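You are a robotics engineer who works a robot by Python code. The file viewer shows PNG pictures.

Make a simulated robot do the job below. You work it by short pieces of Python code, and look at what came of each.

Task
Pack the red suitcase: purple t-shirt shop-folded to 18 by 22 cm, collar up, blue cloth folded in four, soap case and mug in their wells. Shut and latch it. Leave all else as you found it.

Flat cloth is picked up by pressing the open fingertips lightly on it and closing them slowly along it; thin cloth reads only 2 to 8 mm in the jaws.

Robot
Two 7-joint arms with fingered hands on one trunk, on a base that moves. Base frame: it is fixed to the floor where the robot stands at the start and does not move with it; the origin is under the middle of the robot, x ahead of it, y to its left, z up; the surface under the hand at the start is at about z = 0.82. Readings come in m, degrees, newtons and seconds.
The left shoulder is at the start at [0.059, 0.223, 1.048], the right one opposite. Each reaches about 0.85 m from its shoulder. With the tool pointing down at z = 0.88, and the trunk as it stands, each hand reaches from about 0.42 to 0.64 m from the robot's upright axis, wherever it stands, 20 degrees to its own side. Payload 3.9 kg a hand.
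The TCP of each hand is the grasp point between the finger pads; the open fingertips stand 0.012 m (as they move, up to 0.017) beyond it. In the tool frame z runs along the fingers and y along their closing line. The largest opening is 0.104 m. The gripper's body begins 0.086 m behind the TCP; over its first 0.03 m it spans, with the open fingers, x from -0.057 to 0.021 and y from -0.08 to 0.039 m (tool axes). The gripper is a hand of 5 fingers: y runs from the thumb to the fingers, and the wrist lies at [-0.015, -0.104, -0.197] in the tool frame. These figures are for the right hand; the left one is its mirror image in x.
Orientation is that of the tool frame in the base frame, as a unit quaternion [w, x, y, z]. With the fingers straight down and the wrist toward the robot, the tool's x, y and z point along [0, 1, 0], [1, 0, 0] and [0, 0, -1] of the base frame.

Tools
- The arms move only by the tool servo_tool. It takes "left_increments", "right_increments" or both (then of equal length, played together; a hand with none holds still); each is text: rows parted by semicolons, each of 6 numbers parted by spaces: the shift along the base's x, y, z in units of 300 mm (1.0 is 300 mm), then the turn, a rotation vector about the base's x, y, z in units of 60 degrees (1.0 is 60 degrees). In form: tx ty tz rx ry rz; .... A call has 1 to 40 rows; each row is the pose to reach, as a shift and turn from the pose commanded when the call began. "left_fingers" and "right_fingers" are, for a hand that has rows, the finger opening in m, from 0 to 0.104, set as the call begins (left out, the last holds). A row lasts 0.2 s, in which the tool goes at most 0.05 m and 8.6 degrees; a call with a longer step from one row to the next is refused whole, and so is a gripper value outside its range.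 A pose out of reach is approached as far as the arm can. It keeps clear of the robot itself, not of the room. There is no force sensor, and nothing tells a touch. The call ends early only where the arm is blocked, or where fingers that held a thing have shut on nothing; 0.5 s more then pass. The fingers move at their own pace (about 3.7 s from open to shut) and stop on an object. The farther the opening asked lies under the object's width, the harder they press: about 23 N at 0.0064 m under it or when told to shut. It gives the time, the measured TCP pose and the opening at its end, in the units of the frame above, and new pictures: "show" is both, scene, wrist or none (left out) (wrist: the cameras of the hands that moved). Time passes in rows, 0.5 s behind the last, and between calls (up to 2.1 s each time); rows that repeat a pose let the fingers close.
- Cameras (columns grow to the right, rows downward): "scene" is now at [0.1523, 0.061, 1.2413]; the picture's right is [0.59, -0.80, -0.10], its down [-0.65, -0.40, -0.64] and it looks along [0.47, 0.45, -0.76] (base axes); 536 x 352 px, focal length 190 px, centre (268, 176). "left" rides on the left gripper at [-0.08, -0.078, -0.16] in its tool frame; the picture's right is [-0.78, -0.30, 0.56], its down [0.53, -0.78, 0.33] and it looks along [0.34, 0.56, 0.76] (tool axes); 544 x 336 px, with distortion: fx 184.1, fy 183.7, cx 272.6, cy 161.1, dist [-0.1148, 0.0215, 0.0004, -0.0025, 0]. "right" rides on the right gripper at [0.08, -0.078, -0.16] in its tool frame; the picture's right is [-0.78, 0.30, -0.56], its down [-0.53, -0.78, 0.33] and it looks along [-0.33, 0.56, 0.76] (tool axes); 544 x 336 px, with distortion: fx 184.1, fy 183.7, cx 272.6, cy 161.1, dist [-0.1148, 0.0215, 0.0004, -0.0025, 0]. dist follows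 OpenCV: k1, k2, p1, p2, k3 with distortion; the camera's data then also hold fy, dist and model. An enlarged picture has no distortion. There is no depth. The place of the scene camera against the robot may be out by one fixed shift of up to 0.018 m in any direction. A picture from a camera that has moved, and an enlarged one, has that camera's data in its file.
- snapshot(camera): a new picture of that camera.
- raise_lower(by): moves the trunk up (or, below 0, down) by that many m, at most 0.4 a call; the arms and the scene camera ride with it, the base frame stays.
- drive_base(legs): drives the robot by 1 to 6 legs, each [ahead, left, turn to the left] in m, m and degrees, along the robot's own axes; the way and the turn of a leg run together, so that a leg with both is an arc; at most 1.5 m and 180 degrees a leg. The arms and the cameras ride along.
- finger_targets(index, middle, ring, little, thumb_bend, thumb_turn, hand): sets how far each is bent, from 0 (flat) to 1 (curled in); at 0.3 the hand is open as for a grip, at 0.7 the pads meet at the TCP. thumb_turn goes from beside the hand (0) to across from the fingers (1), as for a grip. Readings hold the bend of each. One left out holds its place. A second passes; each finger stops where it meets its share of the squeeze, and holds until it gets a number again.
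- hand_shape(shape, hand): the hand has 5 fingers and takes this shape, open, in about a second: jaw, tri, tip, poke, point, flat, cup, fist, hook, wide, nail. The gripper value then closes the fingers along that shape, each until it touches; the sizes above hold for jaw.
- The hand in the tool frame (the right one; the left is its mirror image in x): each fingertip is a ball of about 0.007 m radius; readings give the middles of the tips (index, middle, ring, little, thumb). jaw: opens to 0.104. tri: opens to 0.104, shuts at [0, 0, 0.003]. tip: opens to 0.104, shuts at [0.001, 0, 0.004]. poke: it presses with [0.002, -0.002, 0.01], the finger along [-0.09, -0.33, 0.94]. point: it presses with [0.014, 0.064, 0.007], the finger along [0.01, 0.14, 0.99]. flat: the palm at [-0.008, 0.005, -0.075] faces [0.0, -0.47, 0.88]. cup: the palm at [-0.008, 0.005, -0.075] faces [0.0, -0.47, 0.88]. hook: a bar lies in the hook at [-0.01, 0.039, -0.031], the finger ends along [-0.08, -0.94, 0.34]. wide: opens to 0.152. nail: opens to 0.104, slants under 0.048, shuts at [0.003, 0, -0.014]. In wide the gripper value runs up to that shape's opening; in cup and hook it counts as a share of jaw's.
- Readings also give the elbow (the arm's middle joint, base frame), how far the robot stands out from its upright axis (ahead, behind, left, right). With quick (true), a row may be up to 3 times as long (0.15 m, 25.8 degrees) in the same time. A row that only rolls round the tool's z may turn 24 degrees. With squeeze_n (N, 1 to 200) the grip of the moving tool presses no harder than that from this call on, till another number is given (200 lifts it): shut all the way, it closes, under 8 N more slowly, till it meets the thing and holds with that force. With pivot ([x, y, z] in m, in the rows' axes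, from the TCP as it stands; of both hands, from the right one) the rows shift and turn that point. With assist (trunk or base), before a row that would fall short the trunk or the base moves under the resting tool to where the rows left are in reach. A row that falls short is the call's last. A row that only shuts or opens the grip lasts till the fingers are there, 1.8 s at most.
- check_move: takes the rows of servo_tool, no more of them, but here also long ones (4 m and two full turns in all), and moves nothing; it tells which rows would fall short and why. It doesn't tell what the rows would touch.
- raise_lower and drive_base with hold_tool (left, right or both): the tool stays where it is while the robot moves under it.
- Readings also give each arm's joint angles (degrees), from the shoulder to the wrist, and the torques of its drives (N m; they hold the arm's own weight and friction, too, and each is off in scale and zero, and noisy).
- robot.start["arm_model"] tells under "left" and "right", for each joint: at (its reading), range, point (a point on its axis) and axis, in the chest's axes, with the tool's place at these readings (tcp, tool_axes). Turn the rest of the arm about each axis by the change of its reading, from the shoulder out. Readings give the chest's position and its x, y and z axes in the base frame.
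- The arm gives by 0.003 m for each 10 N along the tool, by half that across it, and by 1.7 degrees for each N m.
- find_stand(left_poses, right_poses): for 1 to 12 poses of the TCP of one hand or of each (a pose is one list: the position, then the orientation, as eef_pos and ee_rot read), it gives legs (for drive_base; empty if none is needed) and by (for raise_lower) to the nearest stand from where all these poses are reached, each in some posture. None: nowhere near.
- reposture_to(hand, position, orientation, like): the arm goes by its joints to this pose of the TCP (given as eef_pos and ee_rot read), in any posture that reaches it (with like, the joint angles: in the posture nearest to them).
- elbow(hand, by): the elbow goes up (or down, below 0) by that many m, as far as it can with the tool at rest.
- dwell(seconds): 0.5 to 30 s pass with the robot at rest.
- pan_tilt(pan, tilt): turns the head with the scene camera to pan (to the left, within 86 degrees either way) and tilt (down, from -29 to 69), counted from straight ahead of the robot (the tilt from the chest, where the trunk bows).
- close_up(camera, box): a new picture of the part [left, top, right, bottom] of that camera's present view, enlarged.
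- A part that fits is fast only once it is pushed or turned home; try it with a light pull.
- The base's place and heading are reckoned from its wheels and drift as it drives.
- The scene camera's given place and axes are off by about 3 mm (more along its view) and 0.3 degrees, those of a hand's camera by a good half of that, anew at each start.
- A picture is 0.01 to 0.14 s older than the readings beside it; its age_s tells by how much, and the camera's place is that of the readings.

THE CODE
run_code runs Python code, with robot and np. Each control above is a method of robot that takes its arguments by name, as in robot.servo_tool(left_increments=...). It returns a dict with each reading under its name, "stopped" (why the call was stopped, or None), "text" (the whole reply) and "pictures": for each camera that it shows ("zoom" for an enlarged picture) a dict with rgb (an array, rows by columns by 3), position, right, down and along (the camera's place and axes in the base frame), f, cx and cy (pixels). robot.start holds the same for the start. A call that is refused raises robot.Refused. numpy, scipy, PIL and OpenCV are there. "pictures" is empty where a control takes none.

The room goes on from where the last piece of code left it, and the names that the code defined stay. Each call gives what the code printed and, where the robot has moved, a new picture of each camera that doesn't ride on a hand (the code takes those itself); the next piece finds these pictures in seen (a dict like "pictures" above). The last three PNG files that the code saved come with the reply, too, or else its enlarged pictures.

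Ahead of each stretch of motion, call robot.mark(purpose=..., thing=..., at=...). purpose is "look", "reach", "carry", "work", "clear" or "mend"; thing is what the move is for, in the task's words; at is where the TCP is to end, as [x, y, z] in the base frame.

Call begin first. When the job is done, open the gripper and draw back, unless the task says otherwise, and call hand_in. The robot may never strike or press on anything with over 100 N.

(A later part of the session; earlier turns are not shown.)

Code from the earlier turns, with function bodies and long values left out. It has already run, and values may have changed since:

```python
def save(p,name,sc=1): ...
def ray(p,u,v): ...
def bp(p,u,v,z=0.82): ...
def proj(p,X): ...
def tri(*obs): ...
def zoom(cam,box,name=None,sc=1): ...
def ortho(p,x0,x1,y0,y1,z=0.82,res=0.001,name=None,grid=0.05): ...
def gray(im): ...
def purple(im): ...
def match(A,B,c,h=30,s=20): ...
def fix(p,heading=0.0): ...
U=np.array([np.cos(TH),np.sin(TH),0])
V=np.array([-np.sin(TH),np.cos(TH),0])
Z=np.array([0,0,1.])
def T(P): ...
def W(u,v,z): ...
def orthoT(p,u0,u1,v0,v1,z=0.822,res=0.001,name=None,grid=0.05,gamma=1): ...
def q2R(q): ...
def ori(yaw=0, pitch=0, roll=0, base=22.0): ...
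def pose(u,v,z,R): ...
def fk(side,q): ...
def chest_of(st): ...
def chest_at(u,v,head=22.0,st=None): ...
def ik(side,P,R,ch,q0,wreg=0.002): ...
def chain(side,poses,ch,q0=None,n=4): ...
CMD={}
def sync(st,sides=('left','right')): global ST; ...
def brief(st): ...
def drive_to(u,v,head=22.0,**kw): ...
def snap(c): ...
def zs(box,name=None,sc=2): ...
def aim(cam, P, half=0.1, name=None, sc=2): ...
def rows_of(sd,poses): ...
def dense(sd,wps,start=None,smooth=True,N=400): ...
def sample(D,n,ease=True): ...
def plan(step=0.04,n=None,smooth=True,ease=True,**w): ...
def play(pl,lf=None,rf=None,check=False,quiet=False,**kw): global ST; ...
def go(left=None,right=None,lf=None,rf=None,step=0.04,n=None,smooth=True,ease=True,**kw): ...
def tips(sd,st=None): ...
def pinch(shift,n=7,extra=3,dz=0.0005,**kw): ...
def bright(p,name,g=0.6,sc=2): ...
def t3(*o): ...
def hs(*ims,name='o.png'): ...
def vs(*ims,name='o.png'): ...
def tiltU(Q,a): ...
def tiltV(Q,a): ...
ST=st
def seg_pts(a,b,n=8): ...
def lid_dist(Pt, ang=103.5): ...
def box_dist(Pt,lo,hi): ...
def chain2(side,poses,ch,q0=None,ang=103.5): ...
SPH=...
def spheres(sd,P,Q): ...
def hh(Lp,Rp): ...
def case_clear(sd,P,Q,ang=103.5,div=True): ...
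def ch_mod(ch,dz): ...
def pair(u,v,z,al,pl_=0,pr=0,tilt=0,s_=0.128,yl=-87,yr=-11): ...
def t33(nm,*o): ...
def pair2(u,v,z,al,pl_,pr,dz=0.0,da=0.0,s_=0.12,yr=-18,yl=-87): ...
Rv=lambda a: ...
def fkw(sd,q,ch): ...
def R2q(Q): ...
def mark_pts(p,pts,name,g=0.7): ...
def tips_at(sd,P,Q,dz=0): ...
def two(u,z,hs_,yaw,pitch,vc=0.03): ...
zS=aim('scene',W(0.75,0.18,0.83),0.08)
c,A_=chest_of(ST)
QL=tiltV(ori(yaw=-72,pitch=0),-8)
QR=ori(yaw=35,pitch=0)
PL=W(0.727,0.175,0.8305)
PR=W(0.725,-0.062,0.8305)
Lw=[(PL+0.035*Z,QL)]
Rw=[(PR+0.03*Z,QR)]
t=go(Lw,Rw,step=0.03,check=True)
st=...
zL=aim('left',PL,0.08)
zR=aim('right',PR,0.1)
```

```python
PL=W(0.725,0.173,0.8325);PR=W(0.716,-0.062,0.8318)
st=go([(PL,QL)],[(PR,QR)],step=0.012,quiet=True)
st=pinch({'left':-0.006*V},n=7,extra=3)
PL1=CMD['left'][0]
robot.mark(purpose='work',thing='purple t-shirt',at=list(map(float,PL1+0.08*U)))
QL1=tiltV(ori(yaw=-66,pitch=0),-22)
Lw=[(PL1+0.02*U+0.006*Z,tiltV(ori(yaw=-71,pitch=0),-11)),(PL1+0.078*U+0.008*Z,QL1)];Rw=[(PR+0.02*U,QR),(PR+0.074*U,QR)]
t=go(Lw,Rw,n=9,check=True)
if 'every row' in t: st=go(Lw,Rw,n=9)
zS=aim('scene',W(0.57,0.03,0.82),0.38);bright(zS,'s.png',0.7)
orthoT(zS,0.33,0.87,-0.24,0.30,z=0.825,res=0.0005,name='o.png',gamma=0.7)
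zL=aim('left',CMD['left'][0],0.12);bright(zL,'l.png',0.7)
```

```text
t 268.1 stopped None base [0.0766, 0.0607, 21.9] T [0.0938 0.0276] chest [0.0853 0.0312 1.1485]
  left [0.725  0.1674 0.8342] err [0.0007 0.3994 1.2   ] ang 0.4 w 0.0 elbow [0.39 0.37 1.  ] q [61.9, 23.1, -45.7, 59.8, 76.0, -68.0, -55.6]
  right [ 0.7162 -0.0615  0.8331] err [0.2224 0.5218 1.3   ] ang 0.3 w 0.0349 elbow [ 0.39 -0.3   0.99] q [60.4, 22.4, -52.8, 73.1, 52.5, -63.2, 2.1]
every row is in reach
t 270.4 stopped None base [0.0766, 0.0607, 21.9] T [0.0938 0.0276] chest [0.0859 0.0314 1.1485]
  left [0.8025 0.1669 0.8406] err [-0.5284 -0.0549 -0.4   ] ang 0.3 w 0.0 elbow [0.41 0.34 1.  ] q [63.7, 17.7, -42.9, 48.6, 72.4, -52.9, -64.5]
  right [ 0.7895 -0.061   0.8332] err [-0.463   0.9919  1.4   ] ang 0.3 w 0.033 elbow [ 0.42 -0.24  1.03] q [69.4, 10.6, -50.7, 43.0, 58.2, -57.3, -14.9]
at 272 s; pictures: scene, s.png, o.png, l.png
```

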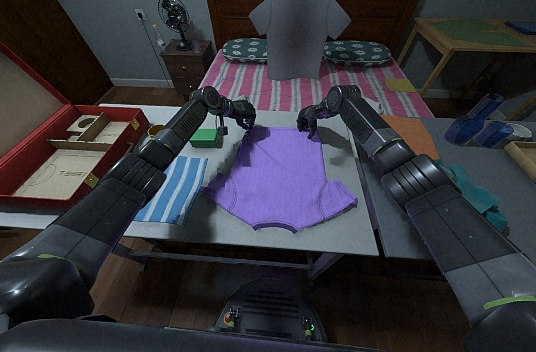

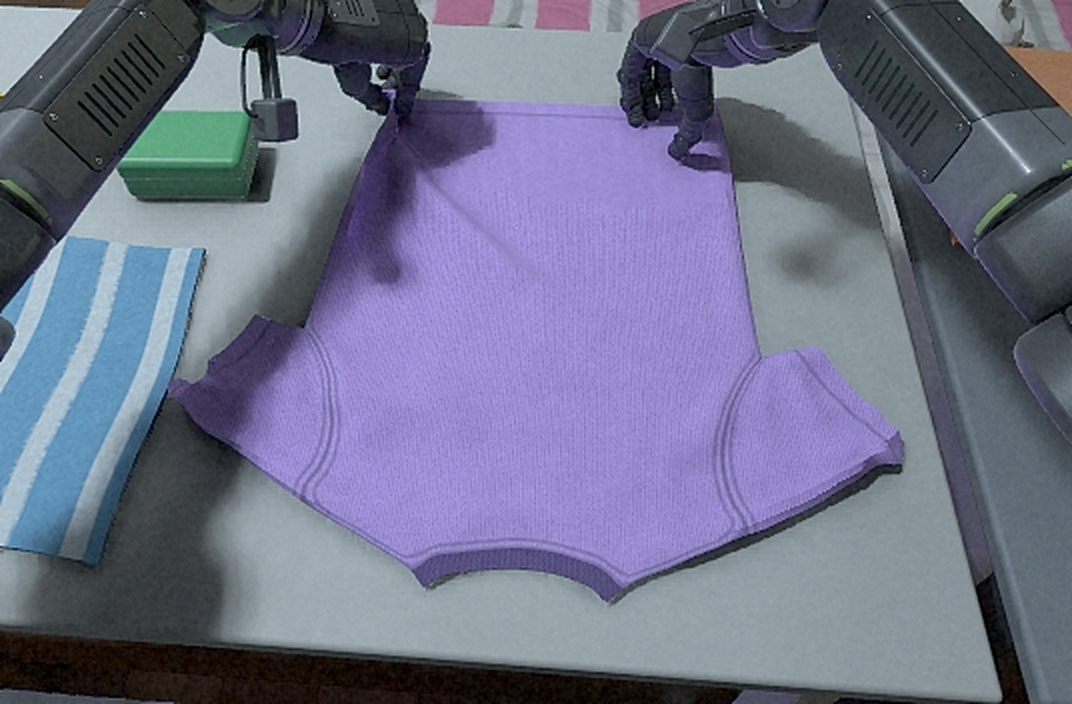

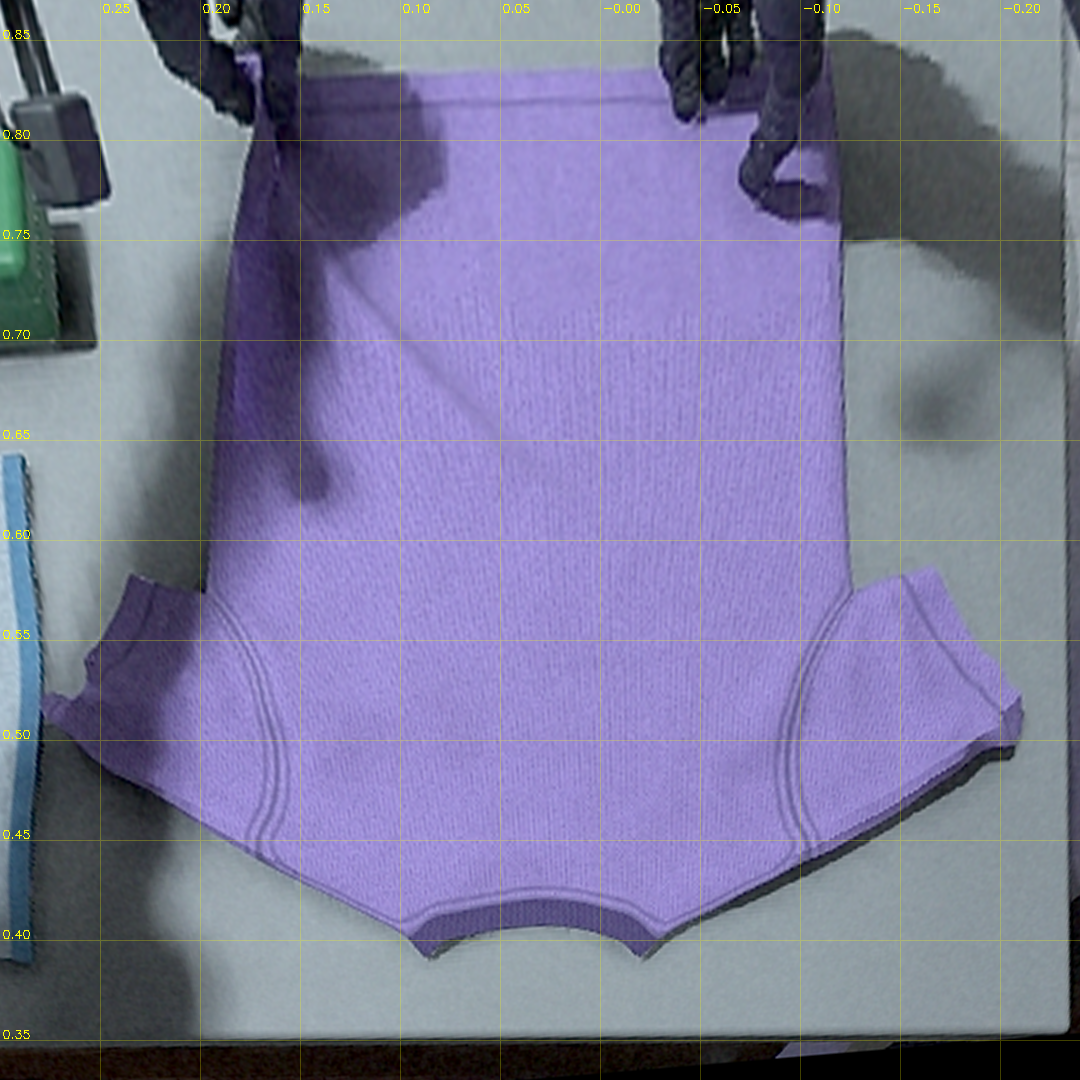

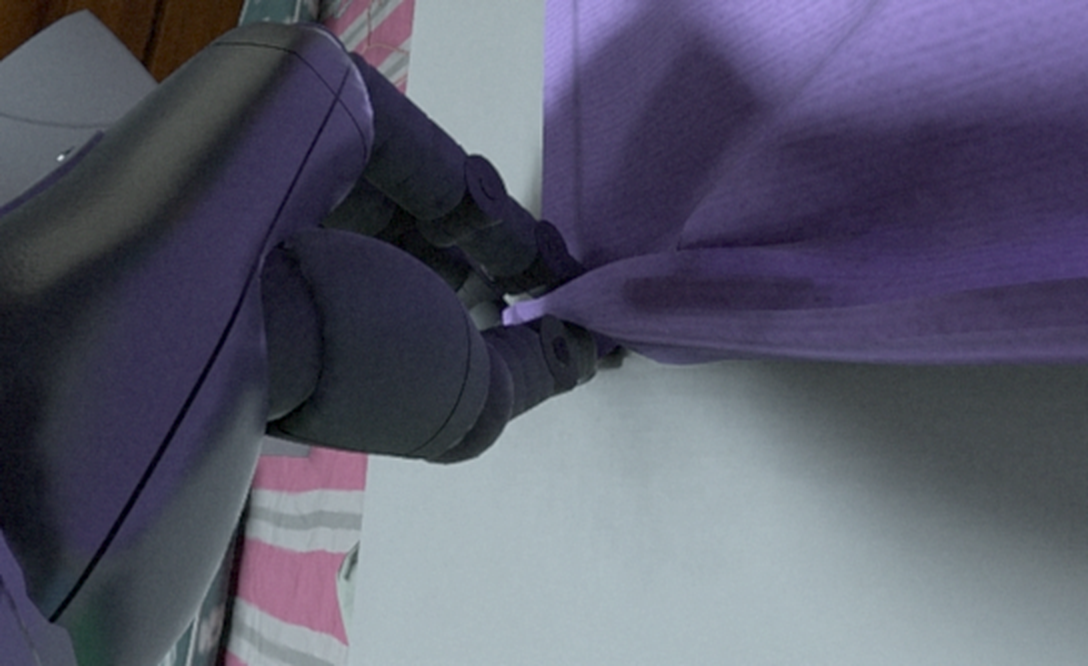

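```python
def arm_clear(sd_arm,q,hand_sd,P,Q,ch,rad=0.048):
    _,_,pts=fkw(sd_arm,q,ch);S=np.array(seg_pts(pts[1],pts[3])+seg_pts(pts[3],pts[5]))
    c,r=spheres(hand_sd,P,Q);D=np.linalg.norm(c[:,None]-S[None],axis=-1)-r[:,None]-rad
    return round(D.min(),3),int(np.unravel_index(D.argmin(),D.shape)[0])
print(SPH)
ch=chest_of(ST);qL=np.array(ST['left_joint angles'])
for pit in (0,8,15):
    Q=ori(yaw=70,pitch=pit)
    print(pit,[arm_clear('left',qL,'right',W(0.512,v,z),Q,ch) for v,z in ((0.235,0.832),(0.225,0.87),(0.2,0.9),(0.13,0.93))])
QR=ori(yaw=70,pitch=5);PR=W(0.512,0.236,0.832)
print([T(x).round(3) for x in tips_at('right',PR,QR)])
Rw=[(CMD['right'][0]+0.03*Z-0.01*U,CMD['right'][1]),(W(0.62,0.06,0.91),ori(yaw=55,pitch=5)),(PR+0.035*Z-0.02*V,QR)]
chain2('right',Rw+[(PR,QR)],ch)
t=go(None,Rw+[(PR,QR)],step=0.035,check=True)
```

```text
[[ 0.     0.    -0.005  0.016]
 [-0.03   0.012 -0.01   0.018]
 [-0.015  0.03  -0.04   0.022]
 [-0.04   0.028 -0.045  0.016]
 [ 0.     0.022 -0.08   0.024]
 [-0.035  0.022 -0.08   0.024]
 [ 0.    -0.04  -0.035  0.015]
 [ 0.    -0.055 -0.07   0.022]
 [ 0.    -0.01  -0.105  0.026]
 [-0.033 -0.01  -0.105  0.026]
 [-0.015 -0.045 -0.125  0.038]
 [-0.015 -0.075 -0.16   0.042]
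 [-0.015 -0.104 -0.197  0.058]
 [ 0.08  -0.078 -0.16   0.026]
 [ 0.045 -0.082 -0.168  0.014]]
0 [(np.float64(0.037), 8), (np.float64(0.014), 4), (np.float64(0.02), 4), (np.float64(0.084), 2)]
8 [(np.float64(0.042), 4), (np.float64(0.021), 4), (np.float64(0.03), 4), (np.float64(0.089), 2)]
15 [(np.float64(0.047), 4), (np.float64(0.029), 4), (np.float64(0.04), 4), (np.float64(0.094), 2)]
[array([0.515, 0.261, 0.83 ]), array([0.53 , 0.254, 0.831]), array([0.546, 0.25 , 0.833]), array([0.503, 0.213, 0.827])]
right [ 0.78  -0.062  0.862] q [ 70.  13. -51.  50.  57. -61. -10.] err 0.000 0.0 elbow [ 0.43 -0.25  1.03] lid 1.02 case 0.73 table 0.21
right [0.62 0.06 0.91] q [ 62.  18. -54.  93.  56. -71.   3.] err 0.000 0.0 elbow [ 0.4  -0.28  0.99] lid 0.94 case 0.66 table 0.17
right [0.512 0.216 0.867] q [ 58.   0. -66.  91.  48. -68.   5.] err 0.000 0.0 elbow [ 0.4  -0.18  0.96] lid 0.79 case 0.51 table 0.14
right [0.512 0.236 0.832] q [ 56.  -2. -68.  85.  46. -63.   4.] err 0.000 0.0 elbow [ 0.39 -0.16  0.95] lid 0.76 case 0.48 table 0.13
every row is in reach
at 272 s; pictures: scene
```

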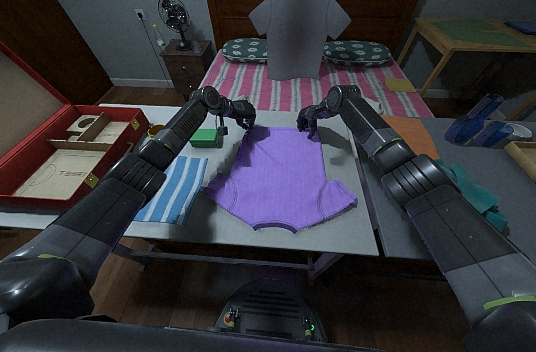

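```python
robot.mark(purpose='reach',thing='purple t-shirt sleeve',at=list(map(float,PR)))
st=robot.elbow(hand='left',by=0.06);ST=st;brief(st)
qL=np.array(ST['left_joint angles']);QR=ori(yaw=70,pitch=0)
print([arm_clear('left',qL,'right',W(0.512,v,z),QR,ch) for v,z in ((0.235,0.832),(0.225,0.87),(0.2,0.9),(0.13,0.93))])
Rw=[(CMD['right'][0]+0.03*Z-0.01*U,CMD['right'][1]),(W(0.62,0.06,0.90),ori(yaw=55,pitch=5)),(PR+0.033*Z-0.012*V,QR)]
t=go(None,Rw,step=0.035,check=True)
if 'every row' in t: st=go(None,Rw,step=0.035)
zR=aim('right',PR,0.09);mark_pts(zR,tips_at('right',PR,QR),'r.png',0.6)
zS=aim('scene',PR,0.12);mark_pts(zS,tips_at('right',PR,QR),'s.png',0.6)
```

```text
t 273.9 stopped None base [0.0766, 0.0607, 21.9] T [0.0938 0.0276] chest [0.0862 0.0315 1.1491]
  left [0.8025 0.1676 0.8401] err [-0.489   0.5764 -0.9   ] ang 0.3 w 0.0 elbow [0.42 0.37 1.06] q [76.2, 24.3, -79.3, 48.5, 103.4, -38.3, -63.9]
  right [ 0.7903 -0.0611  0.833 ] err [0.2609 0.9151 1.2   ] ang 0.2 w 0.0352 elbow [ 0.43 -0.24  1.03] q [69.5, 10.4, -50.7, 42.5, 58.2, -57.2, -15.1]
[(np.float64(0.068), 9), (np.float64(0.044), 5), (np.float64(0.046), 5), (np.float64(0.1), 5)]
every row is in reach
t 277.2 stopped None base [0.0766, 0.0607, 21.9] T [0.0938 0.0276] chest [0.0866 0.0322 1.148 ]
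  left [0.8026 0.1676 0.8397] err [-0.3589  0.6316 -1.3   ] ang 0.3 w 0.0 elbow [0.42 0.37 1.06] q [76.4, 24.3, -79.3, 48.7, 103.1, -38.4, -63.6]
  right [0.5114 0.2241 0.8639] err [-0.595   0.1457 -1.1   ] ang 0.1 w 0.0346 elbow [ 0.41 -0.16  0.99] q [62.8, -1.9, -69.3, 86.5, 51.8, -70.0, 7.6]
at 277 s; pictures: scene, r.png, s.png
```

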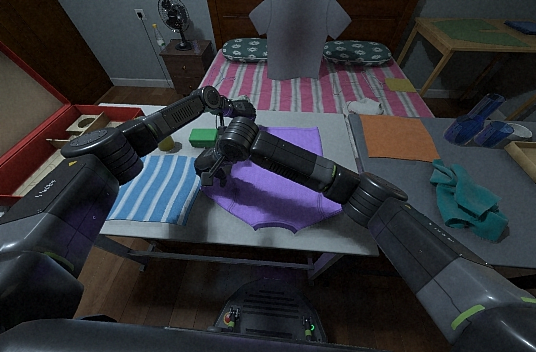

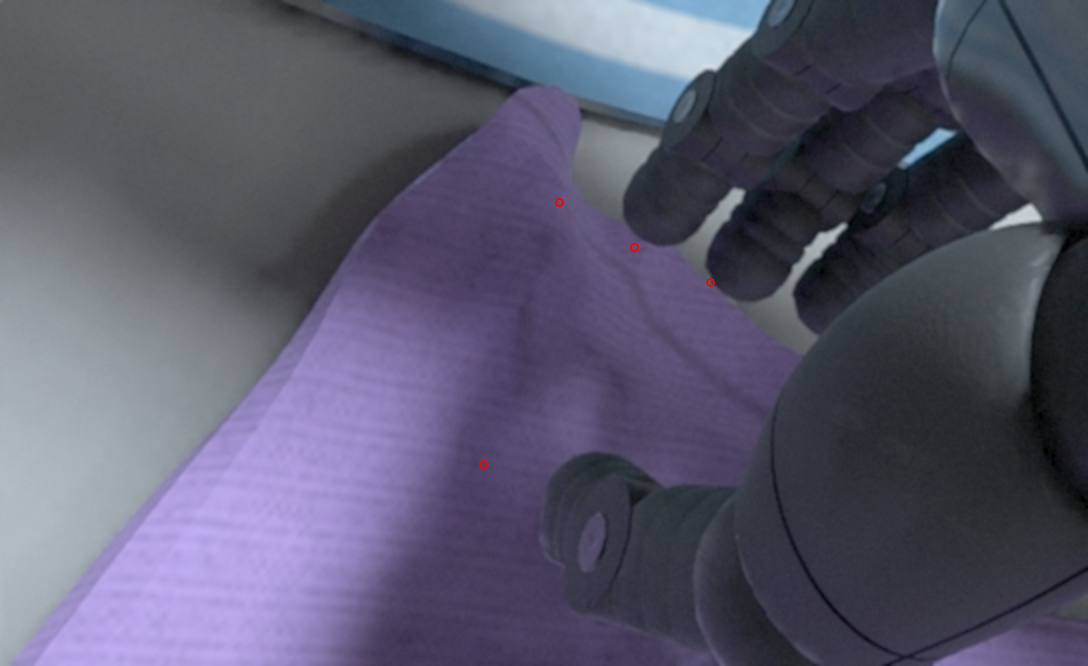

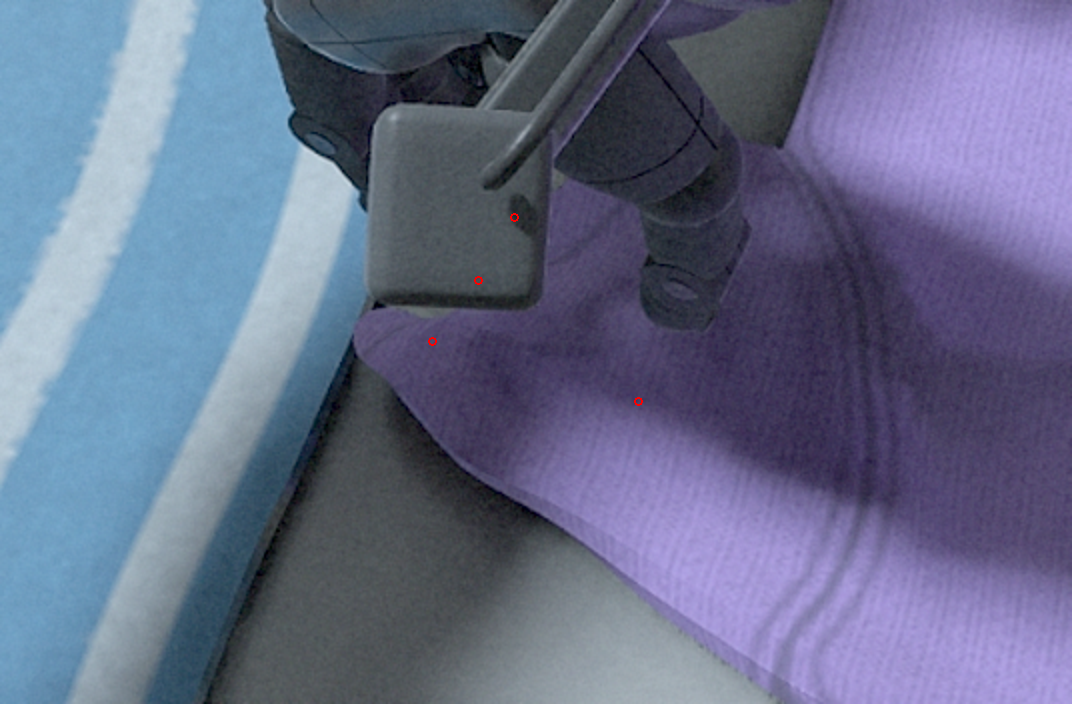

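```python
PR=W(0.510,0.235,0.8318)
st=go(None,[(PR,QR)],step=0.012,quiet=True)
yR=QR.apply([0,1,0])
st=pinch({'right':-0.013*yR},n=7,extra=3)
robot.mark(purpose='work',thing='purple t-shirt',at=list(map(float,W(0.506,0.03,0.845))))
st=go([(W(0.803,0.158,0.856),tiltV(ori(yaw=-67,pitch=-6),-22))],[(W(0.506,0.20,0.875),ori(yaw=72,pitch=6))],n=4)
zR=aim('right',CMD['right'][0]-0.02*Z,0.14);bright(zR,'r.png',0.6)
zL=aim('left',CMD['left'][0],0.12);bright(zL,'l.png',0.7)
```

```text
t 280.5 stopped None base [0.0766, 0.0607, 21.9] T [0.0938 0.0276] chest [0.0859 0.0321 1.1484]
  left [0.8023 0.1679 0.8398] err [-0.6923  0.8742 -1.2   ] ang 0.3 w 0.0 elbow [0.42 0.37 1.06] q [76.3, 24.2, -79.2, 48.5, 103.3, -38.4, -63.9]
  right [0.505  0.2248 0.834 ] err [-0.5716  2.0154  1.7   ] ang 0.4 w 0.0 elbow [ 0.42 -0.18  1.  ] q [66.6, 0.4, -79.3, 86.0, 54.7, -60.9, 12.5]
t 282.5 stopped None base [0.0766, 0.0607, 21.9] T [0.0938 0.0276] chest [0.0866 0.032  1.1484]
  left [0.8026 0.158  0.855 ] err [-0.355   0.0311 -1.    ] ang 0.3 w 0.0 elbow [0.43 0.36 1.08] q [81.1, 21.7, -84.4, 48.5, 97.3, -41.6, -54.2]
  right [0.506  0.2006 0.8741] err [-0.0248  0.5625 -0.9   ] ang 0.3 w 0.0 elbow [ 0.42 -0.21  1.01] q [67.2, 7.2, -75.5, 95.3, 56.6, -60.0, 11.3]
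at 283 s; pictures: scene, r.png, l.png
```

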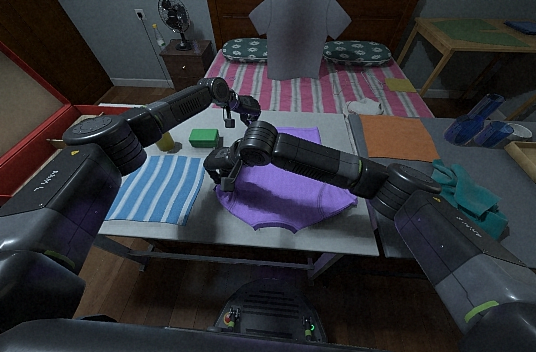

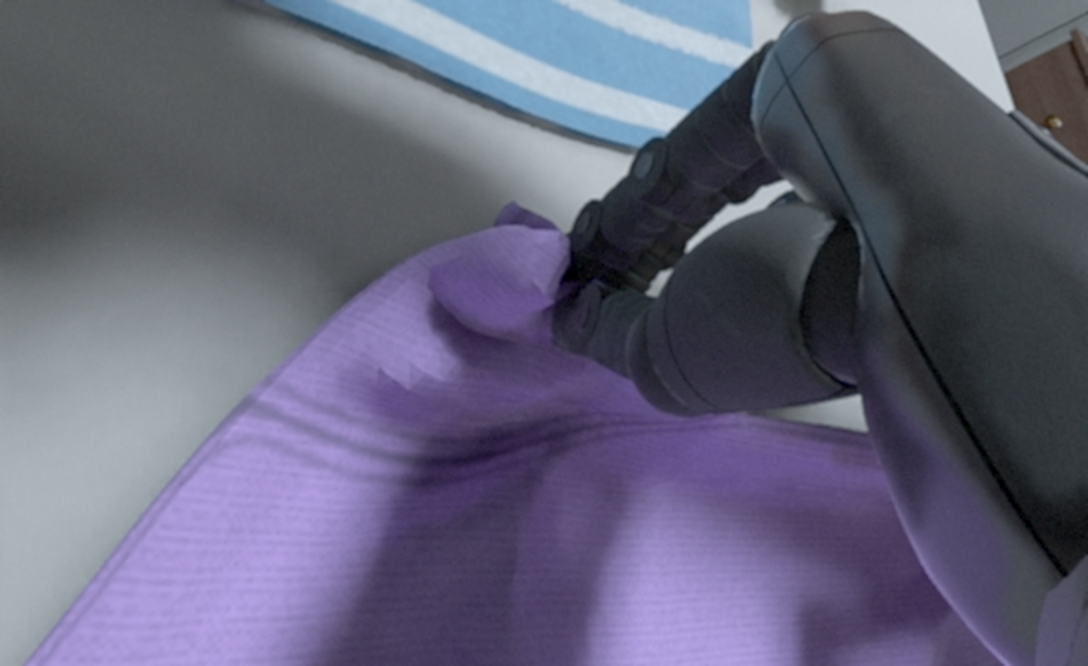

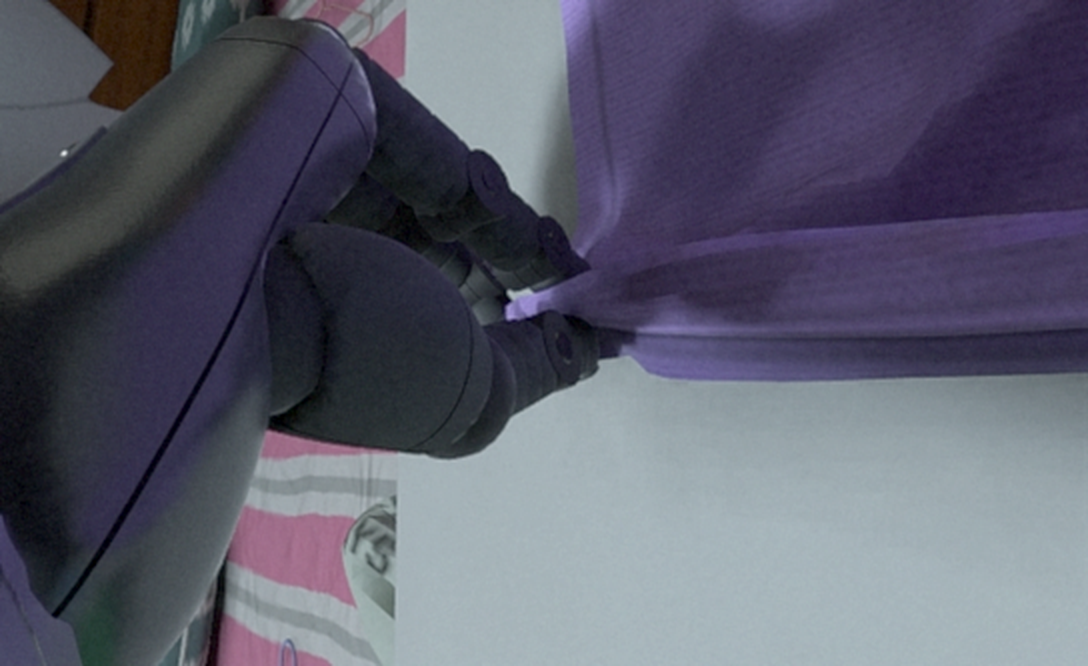

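```python
Lw=[(W(0.803,0.138,0.862),tiltV(ori(yaw=-68,pitch=-14),-24)),(W(0.803,0.118,0.857),tiltV(ori(yaw=-68,pitch=-22),-25)),(W(0.803,0.106,0.846),tiltV(ori(yaw=-68,pitch=-26),-26))]
Rw=[(W(0.506,0.14,0.905),ori(yaw=74,pitch=12)),(W(0.506,0.075,0.89),ori(yaw=75,pitch=16)),(W(0.506,0.038,0.852),ori(yaw=75,pitch=18))]
ch=chest_of(ST);chain2('right',Rw,ch)
t=go(Lw,Rw,n=11,check=True)
if 'every row' in t: st=go(Lw,Rw,n=11)
zS=aim('scene',W(0.57,0.03,0.82),0.38);bright(zS,'s.png',0.7)
orthoT(zS,0.33,0.87,-0.24,0.30,z=0.826,res=0.0005,name='o.png',gamma=0.7)
zL=aim('left',CMD['left'][0],0.12);bright(zL,'l.png',0.7)
```

```text
right [0.506 0.14  0.905] q [ 66.  20. -71. 106.  62. -56.   6.] err 0.000 0.0 elbow [ 0.41 -0.29  1.01] lid 0.89 case 0.61 table 0.19
right [0.506 0.075 0.89 ] q [ 61.  33. -69. 112.  69. -49.  -5.] err 0.000 0.0 elbow [ 0.37 -0.35  1.  ] lid 0.96 case 0.67 table 0.18
right [0.506 0.038 0.852] q [ 55.  40. -69. 112.  73. -42. -15.] err 0.000 0.0 elbow [ 0.34 -0.39  0.99] lid 0.99 case 0.71 table 0.17
every row is in reach
t 289.2 stopped None base [0.0766, 0.0607, 21.9] T [0.0938 0.0276] chest [0.0863 0.0303 1.1483]
  left [0.803  0.106  0.8448] err [-0.0153  0.0163 -1.2   ] ang 0.3 w 0.0 elbow [0.45 0.26 1.11] q [87.0, 4.1, -98.6, 35.6, 84.9, -48.8, -35.0]
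  right [0.5065 0.0383 0.8505] err [ 0.5457  0.3361 -1.5   ] ang 0.1 w 0.0 elbow [ 0.34 -0.39  0.99] q [55.1, 39.6, -69.0, 111.7, 73.7, -41.5, -15.1]
at 291 s; pictures: scene, s.png, o.png, l.png
```

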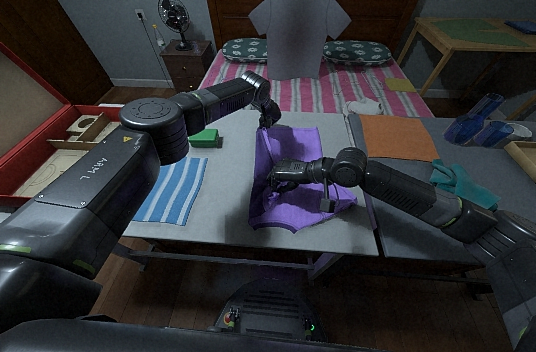

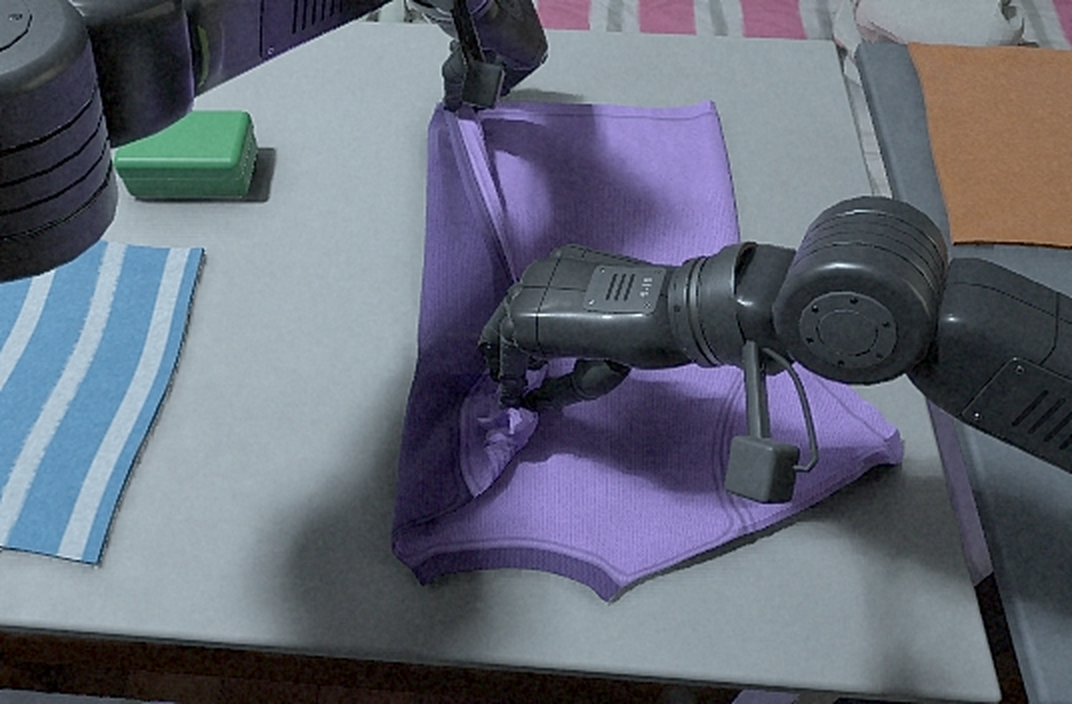

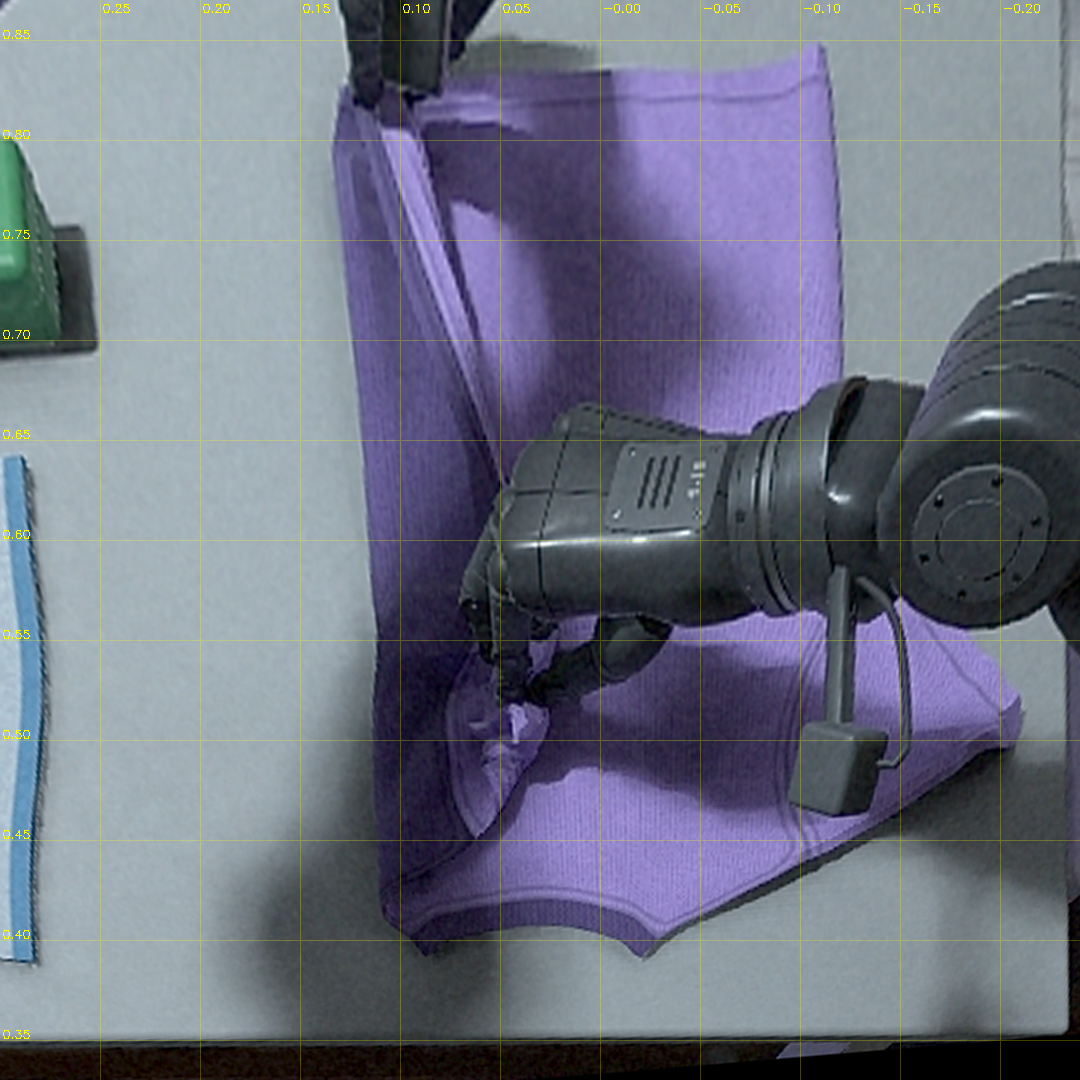

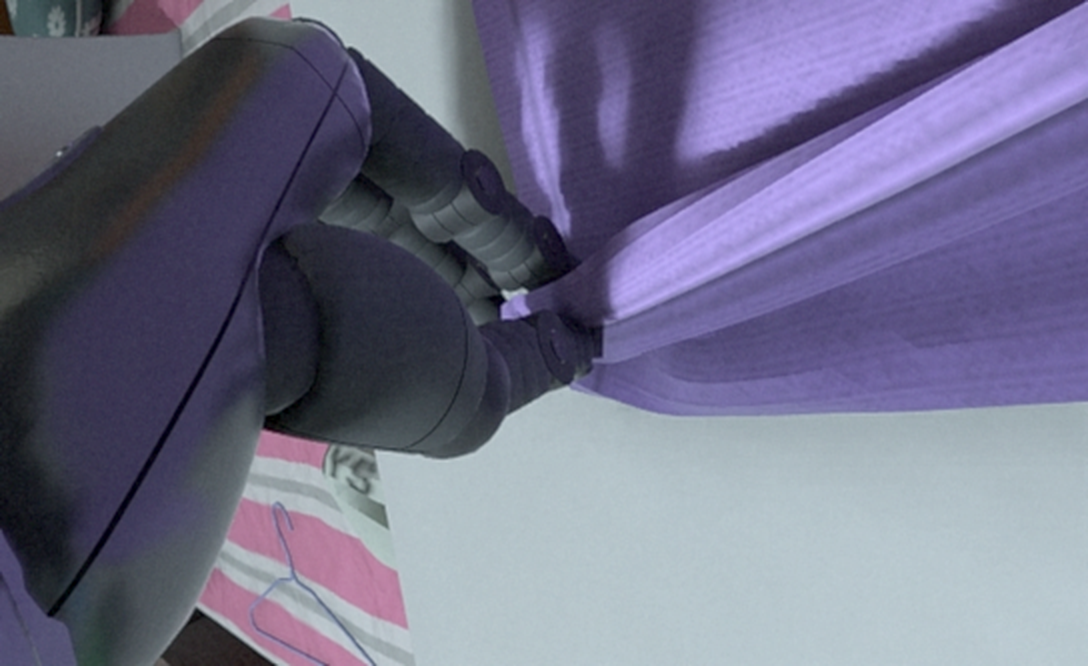

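```python
st=go([(W(0.804,0.106,0.8415),CMD['left'][1])],[(W(0.506,0.049,0.841),CMD['right'][1])],n=3,quiet=True)
robot.mark(purpose='clear',thing='purple t-shirt',at=list(map(float,W(0.56,-0.03,0.90))))
pl={'left':[(CMD['left'][0]+(0.006*Z-0.004*V)*(i+1)/6,CMD['left'][1]) for i in range(6)],'right':[(CMD['right'][0]+(0.005*Z-0.004*V)*(i+1)/6,CMD['right'][1]) for i in range(6)]}
st=play(pl,0.034,0.034)
zS=aim('scene',W(0.57,0.03,0.82),0.38);bright(zS,'s.png',0.7)
zR=aim('right',CMD['right'][0],0.14);bright(zR,'r.png',0.6)
zL=aim('left',CMD['left'][0],0.12);bright(zL,'l.png',0.7)
```

```text
t 296.1 stopped None base [0.0766, 0.0607, 21.9] T [0.0938 0.0276] chest [0.0864 0.0302 1.1483]
  left [0.8045 0.1017 0.8457] err [ 0.4926 -0.2599 -1.8   ] ang 0.3 w 0.0352 elbow [0.45 0.25 1.11] q [86.8, 3.1, -98.0, 34.0, 85.0, -49.0, -35.7]
  right [0.5063 0.0455 0.8449] err [ 0.3292  0.5419 -1.1   ] ang 0.1 w 0.0336 elbow [ 0.34 -0.38  0.98] q [54.6, 38.3, -69.3, 110.9, 72.2, -41.2, -14.5]
at 296 s; pictures: scene, s.png, r.png, l.png
```

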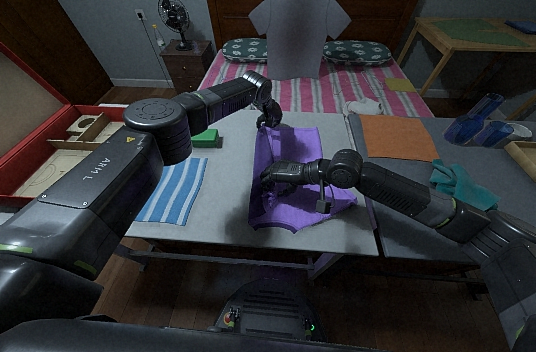

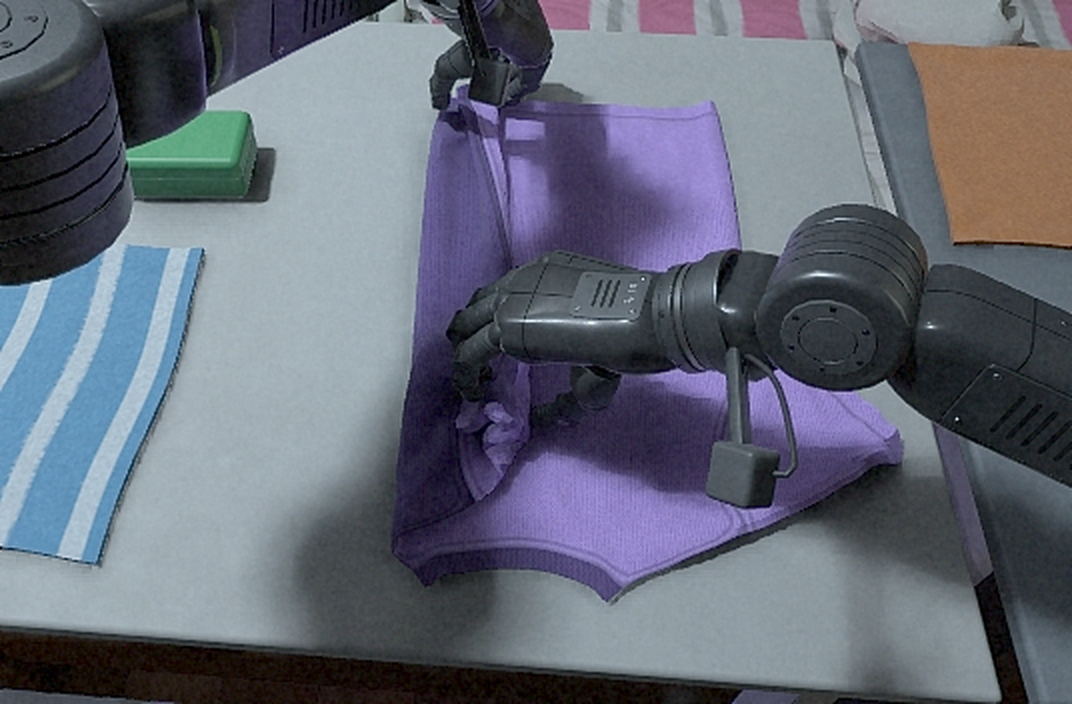

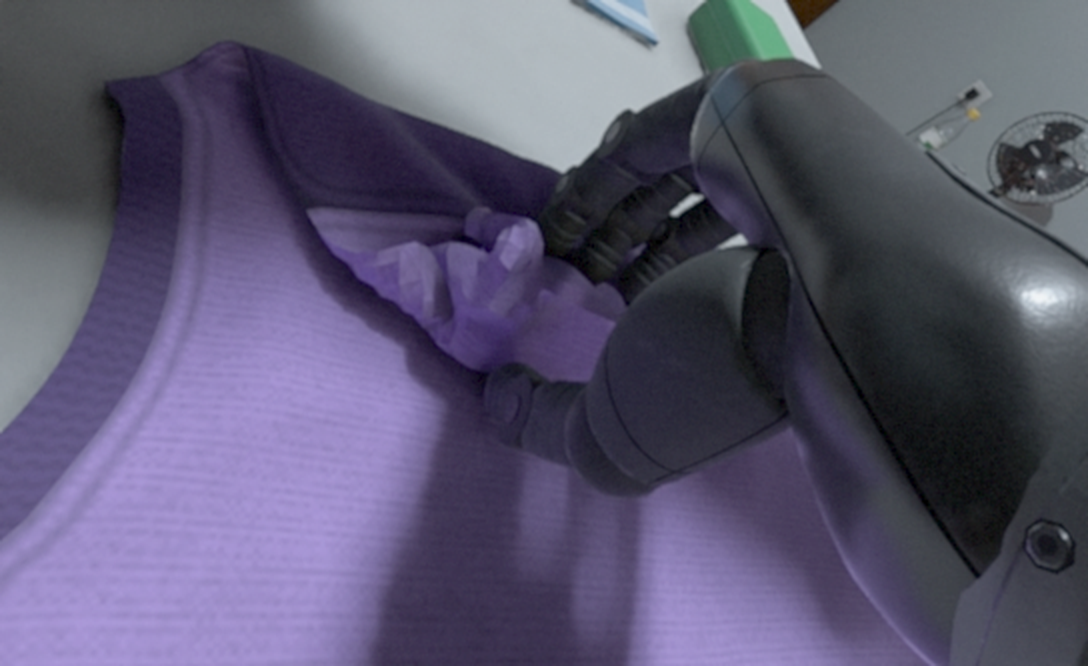

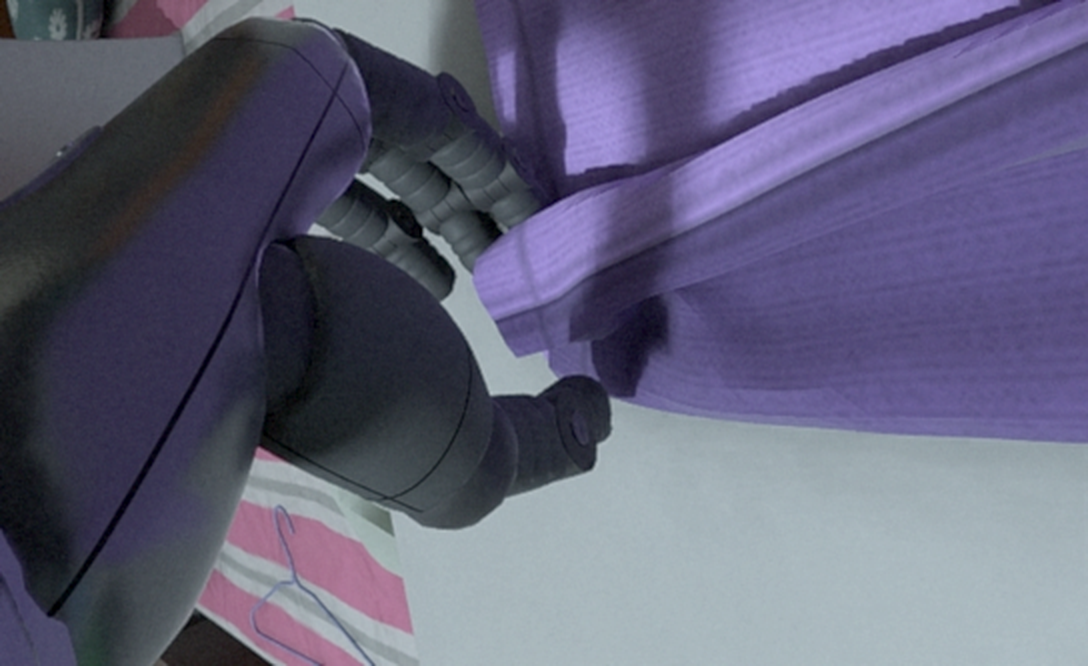

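```python
Lw=[(W(0.803,0.075,0.8465),tiltV(ori(yaw=-68,pitch=-16),-24)),(W(0.80,0.045,0.8455),tiltV(ori(yaw=-68,pitch=-8),-22)),(W(0.79,0.035,0.885),tiltV(ori(yaw=-66,pitch=-5),-20))]
Rw=[(W(0.504,0.01,0.8475),ori(yaw=75,pitch=10)),(W(0.504,-0.035,0.8475),ori(yaw=75,pitch=5)),(W(0.51,-0.07,0.89),ori(yaw=72,pitch=5))]
t=go(Lw,Rw,n=10,check=True)
if 'every row' in t: st=go(Lw,Rw,n=10)
zS=aim('scene',W(0.57,0.03,0.82),0.38);bright(zS,'s.png',0.7)
zR=aim('right',W(0.5,0.05,0.83),0.16);bright(zR,'r.png',0.6)
zL=aim('left',W(0.78,0.09,0.83),0.12);bright(zL,'l.png',0.7)
```

```text
every row is in reach
t 298.7 stopped None base [0.0766, 0.0607, 21.9] T [0.0938 0.0276] chest [0.0861 0.0299 1.1485]
  left [0.79   0.0353 0.8834] err [-0.0362  0.3483 -1.6   ] ang 0.6 w 0.0352 elbow [0.45 0.29 1.1 ] q [86.1, 9.6, -90.3, 47.3, 91.8, -40.9, -36.5]
  right [ 0.5099 -0.0703  0.889 ] err [-0.117  -0.3264 -1.    ] ang 0.3 w 0.0352 elbow [ 0.32 -0.44  1.05] q [64.0, 52.0, -66.9, 116.0, 84.2, -55.8, -15.6]
at 299 s; pictures: scene, s.png, r.png, l.png
```

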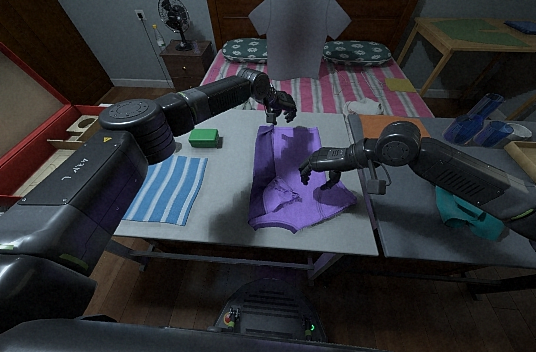

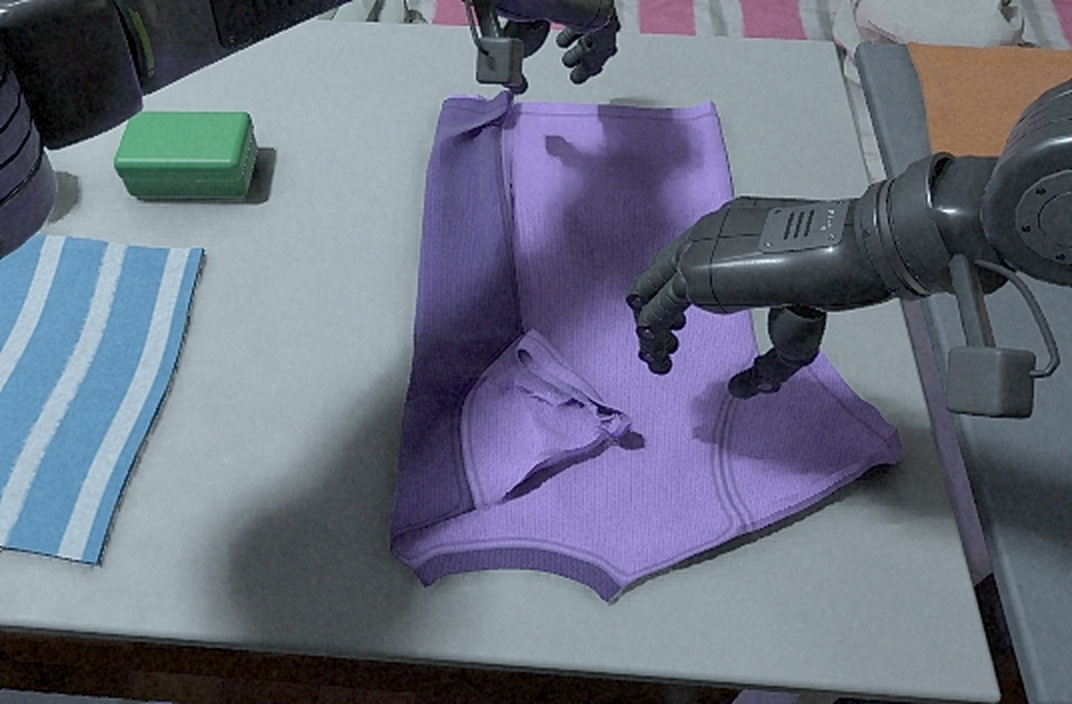

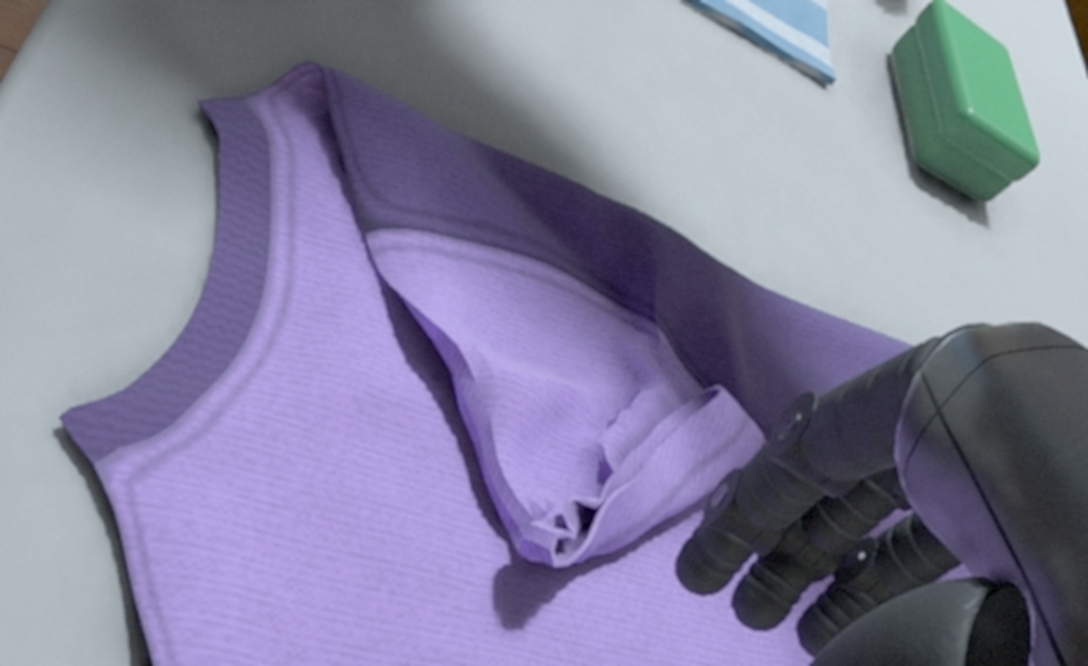

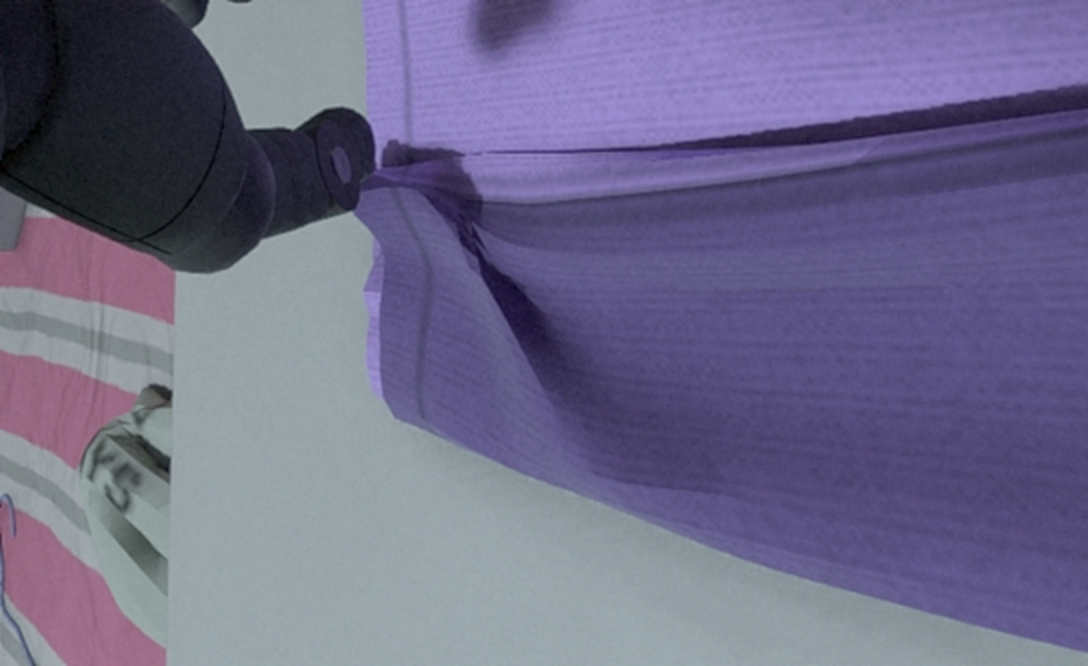

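```python
orthoT(zS,0.33,0.87,-0.24,0.30,z=0.826,res=0.0005,name='o.png',gamma=0.7)
for x,y in [(391,545),(398,470),(412,370),(420,260),(428,165),(443,100)]: print('Ledge',T(bp(zS,x/2,y/2,0.828)).round(3))
for x,y in [(712,101),(735,200),(757,355)]: print('Redge',T(bp(zS,x/2,y/2,0.824)).round(3))
for x,y in [(427,586),(610,602)]: print('collar',T(bp(zS,x/2,y/2,0.824)).round(3))
for x,y in [(900,462),(895,428),(822,352)]: print('sleeve',T(bp(zS,x/2,y/2,0.826)).round(3))
print('hand cams: collar tips',T(bp(zR,200/2,101/2,0.824)).round(3),T(bp(zR,62/2,417/2,0.824)).round(3))
for x,y in [(395,418),(600,505),(1080,650)]: print('Ledge(left cam)',T(bp(zL,x/2,y/2,0.828)).round(3))
for x,y in [(310,63),(600,192),(900,345)]: print('Ledge(right cam)',T(bp(zR,x/2,y/2,0.832)).round(3))
```

```text
Ledge [0.414 0.109 0.828]
Ledge [0.465 0.112 0.828]
Ledge [0.541 0.113 0.828]
Ledge [0.641 0.12  0.828]
Ledge [0.745 0.127 0.828]
Ledge [0.828 0.124 0.828]
Redge [ 0.85  -0.112  0.824]
Redge [ 0.728 -0.122  0.824]
Redge [ 0.576 -0.125  0.824]
collar [0.393 0.084 0.824]
collar [ 0.392 -0.023  0.824]
sleeve [ 0.498 -0.207  0.826]
sleeve [ 0.523 -0.209  0.826]
sleeve [ 0.581 -0.17   0.826]
hand cams: collar tips [0.388 0.09  0.824] [ 0.387 -0.017  0.824]
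Ledge(left cam) [0.82  0.124 0.828]
Ledge(left cam) [0.762 0.128 0.828]
Ledge(left cam) [0.687 0.125 0.828]
Ledge(right cam) [0.411 0.115 0.832]
Ledge(right cam) [0.508 0.123 0.832]
Ledge(right cam) [0.657 0.124 0.832]
at 299 s; pictures: o.png
```

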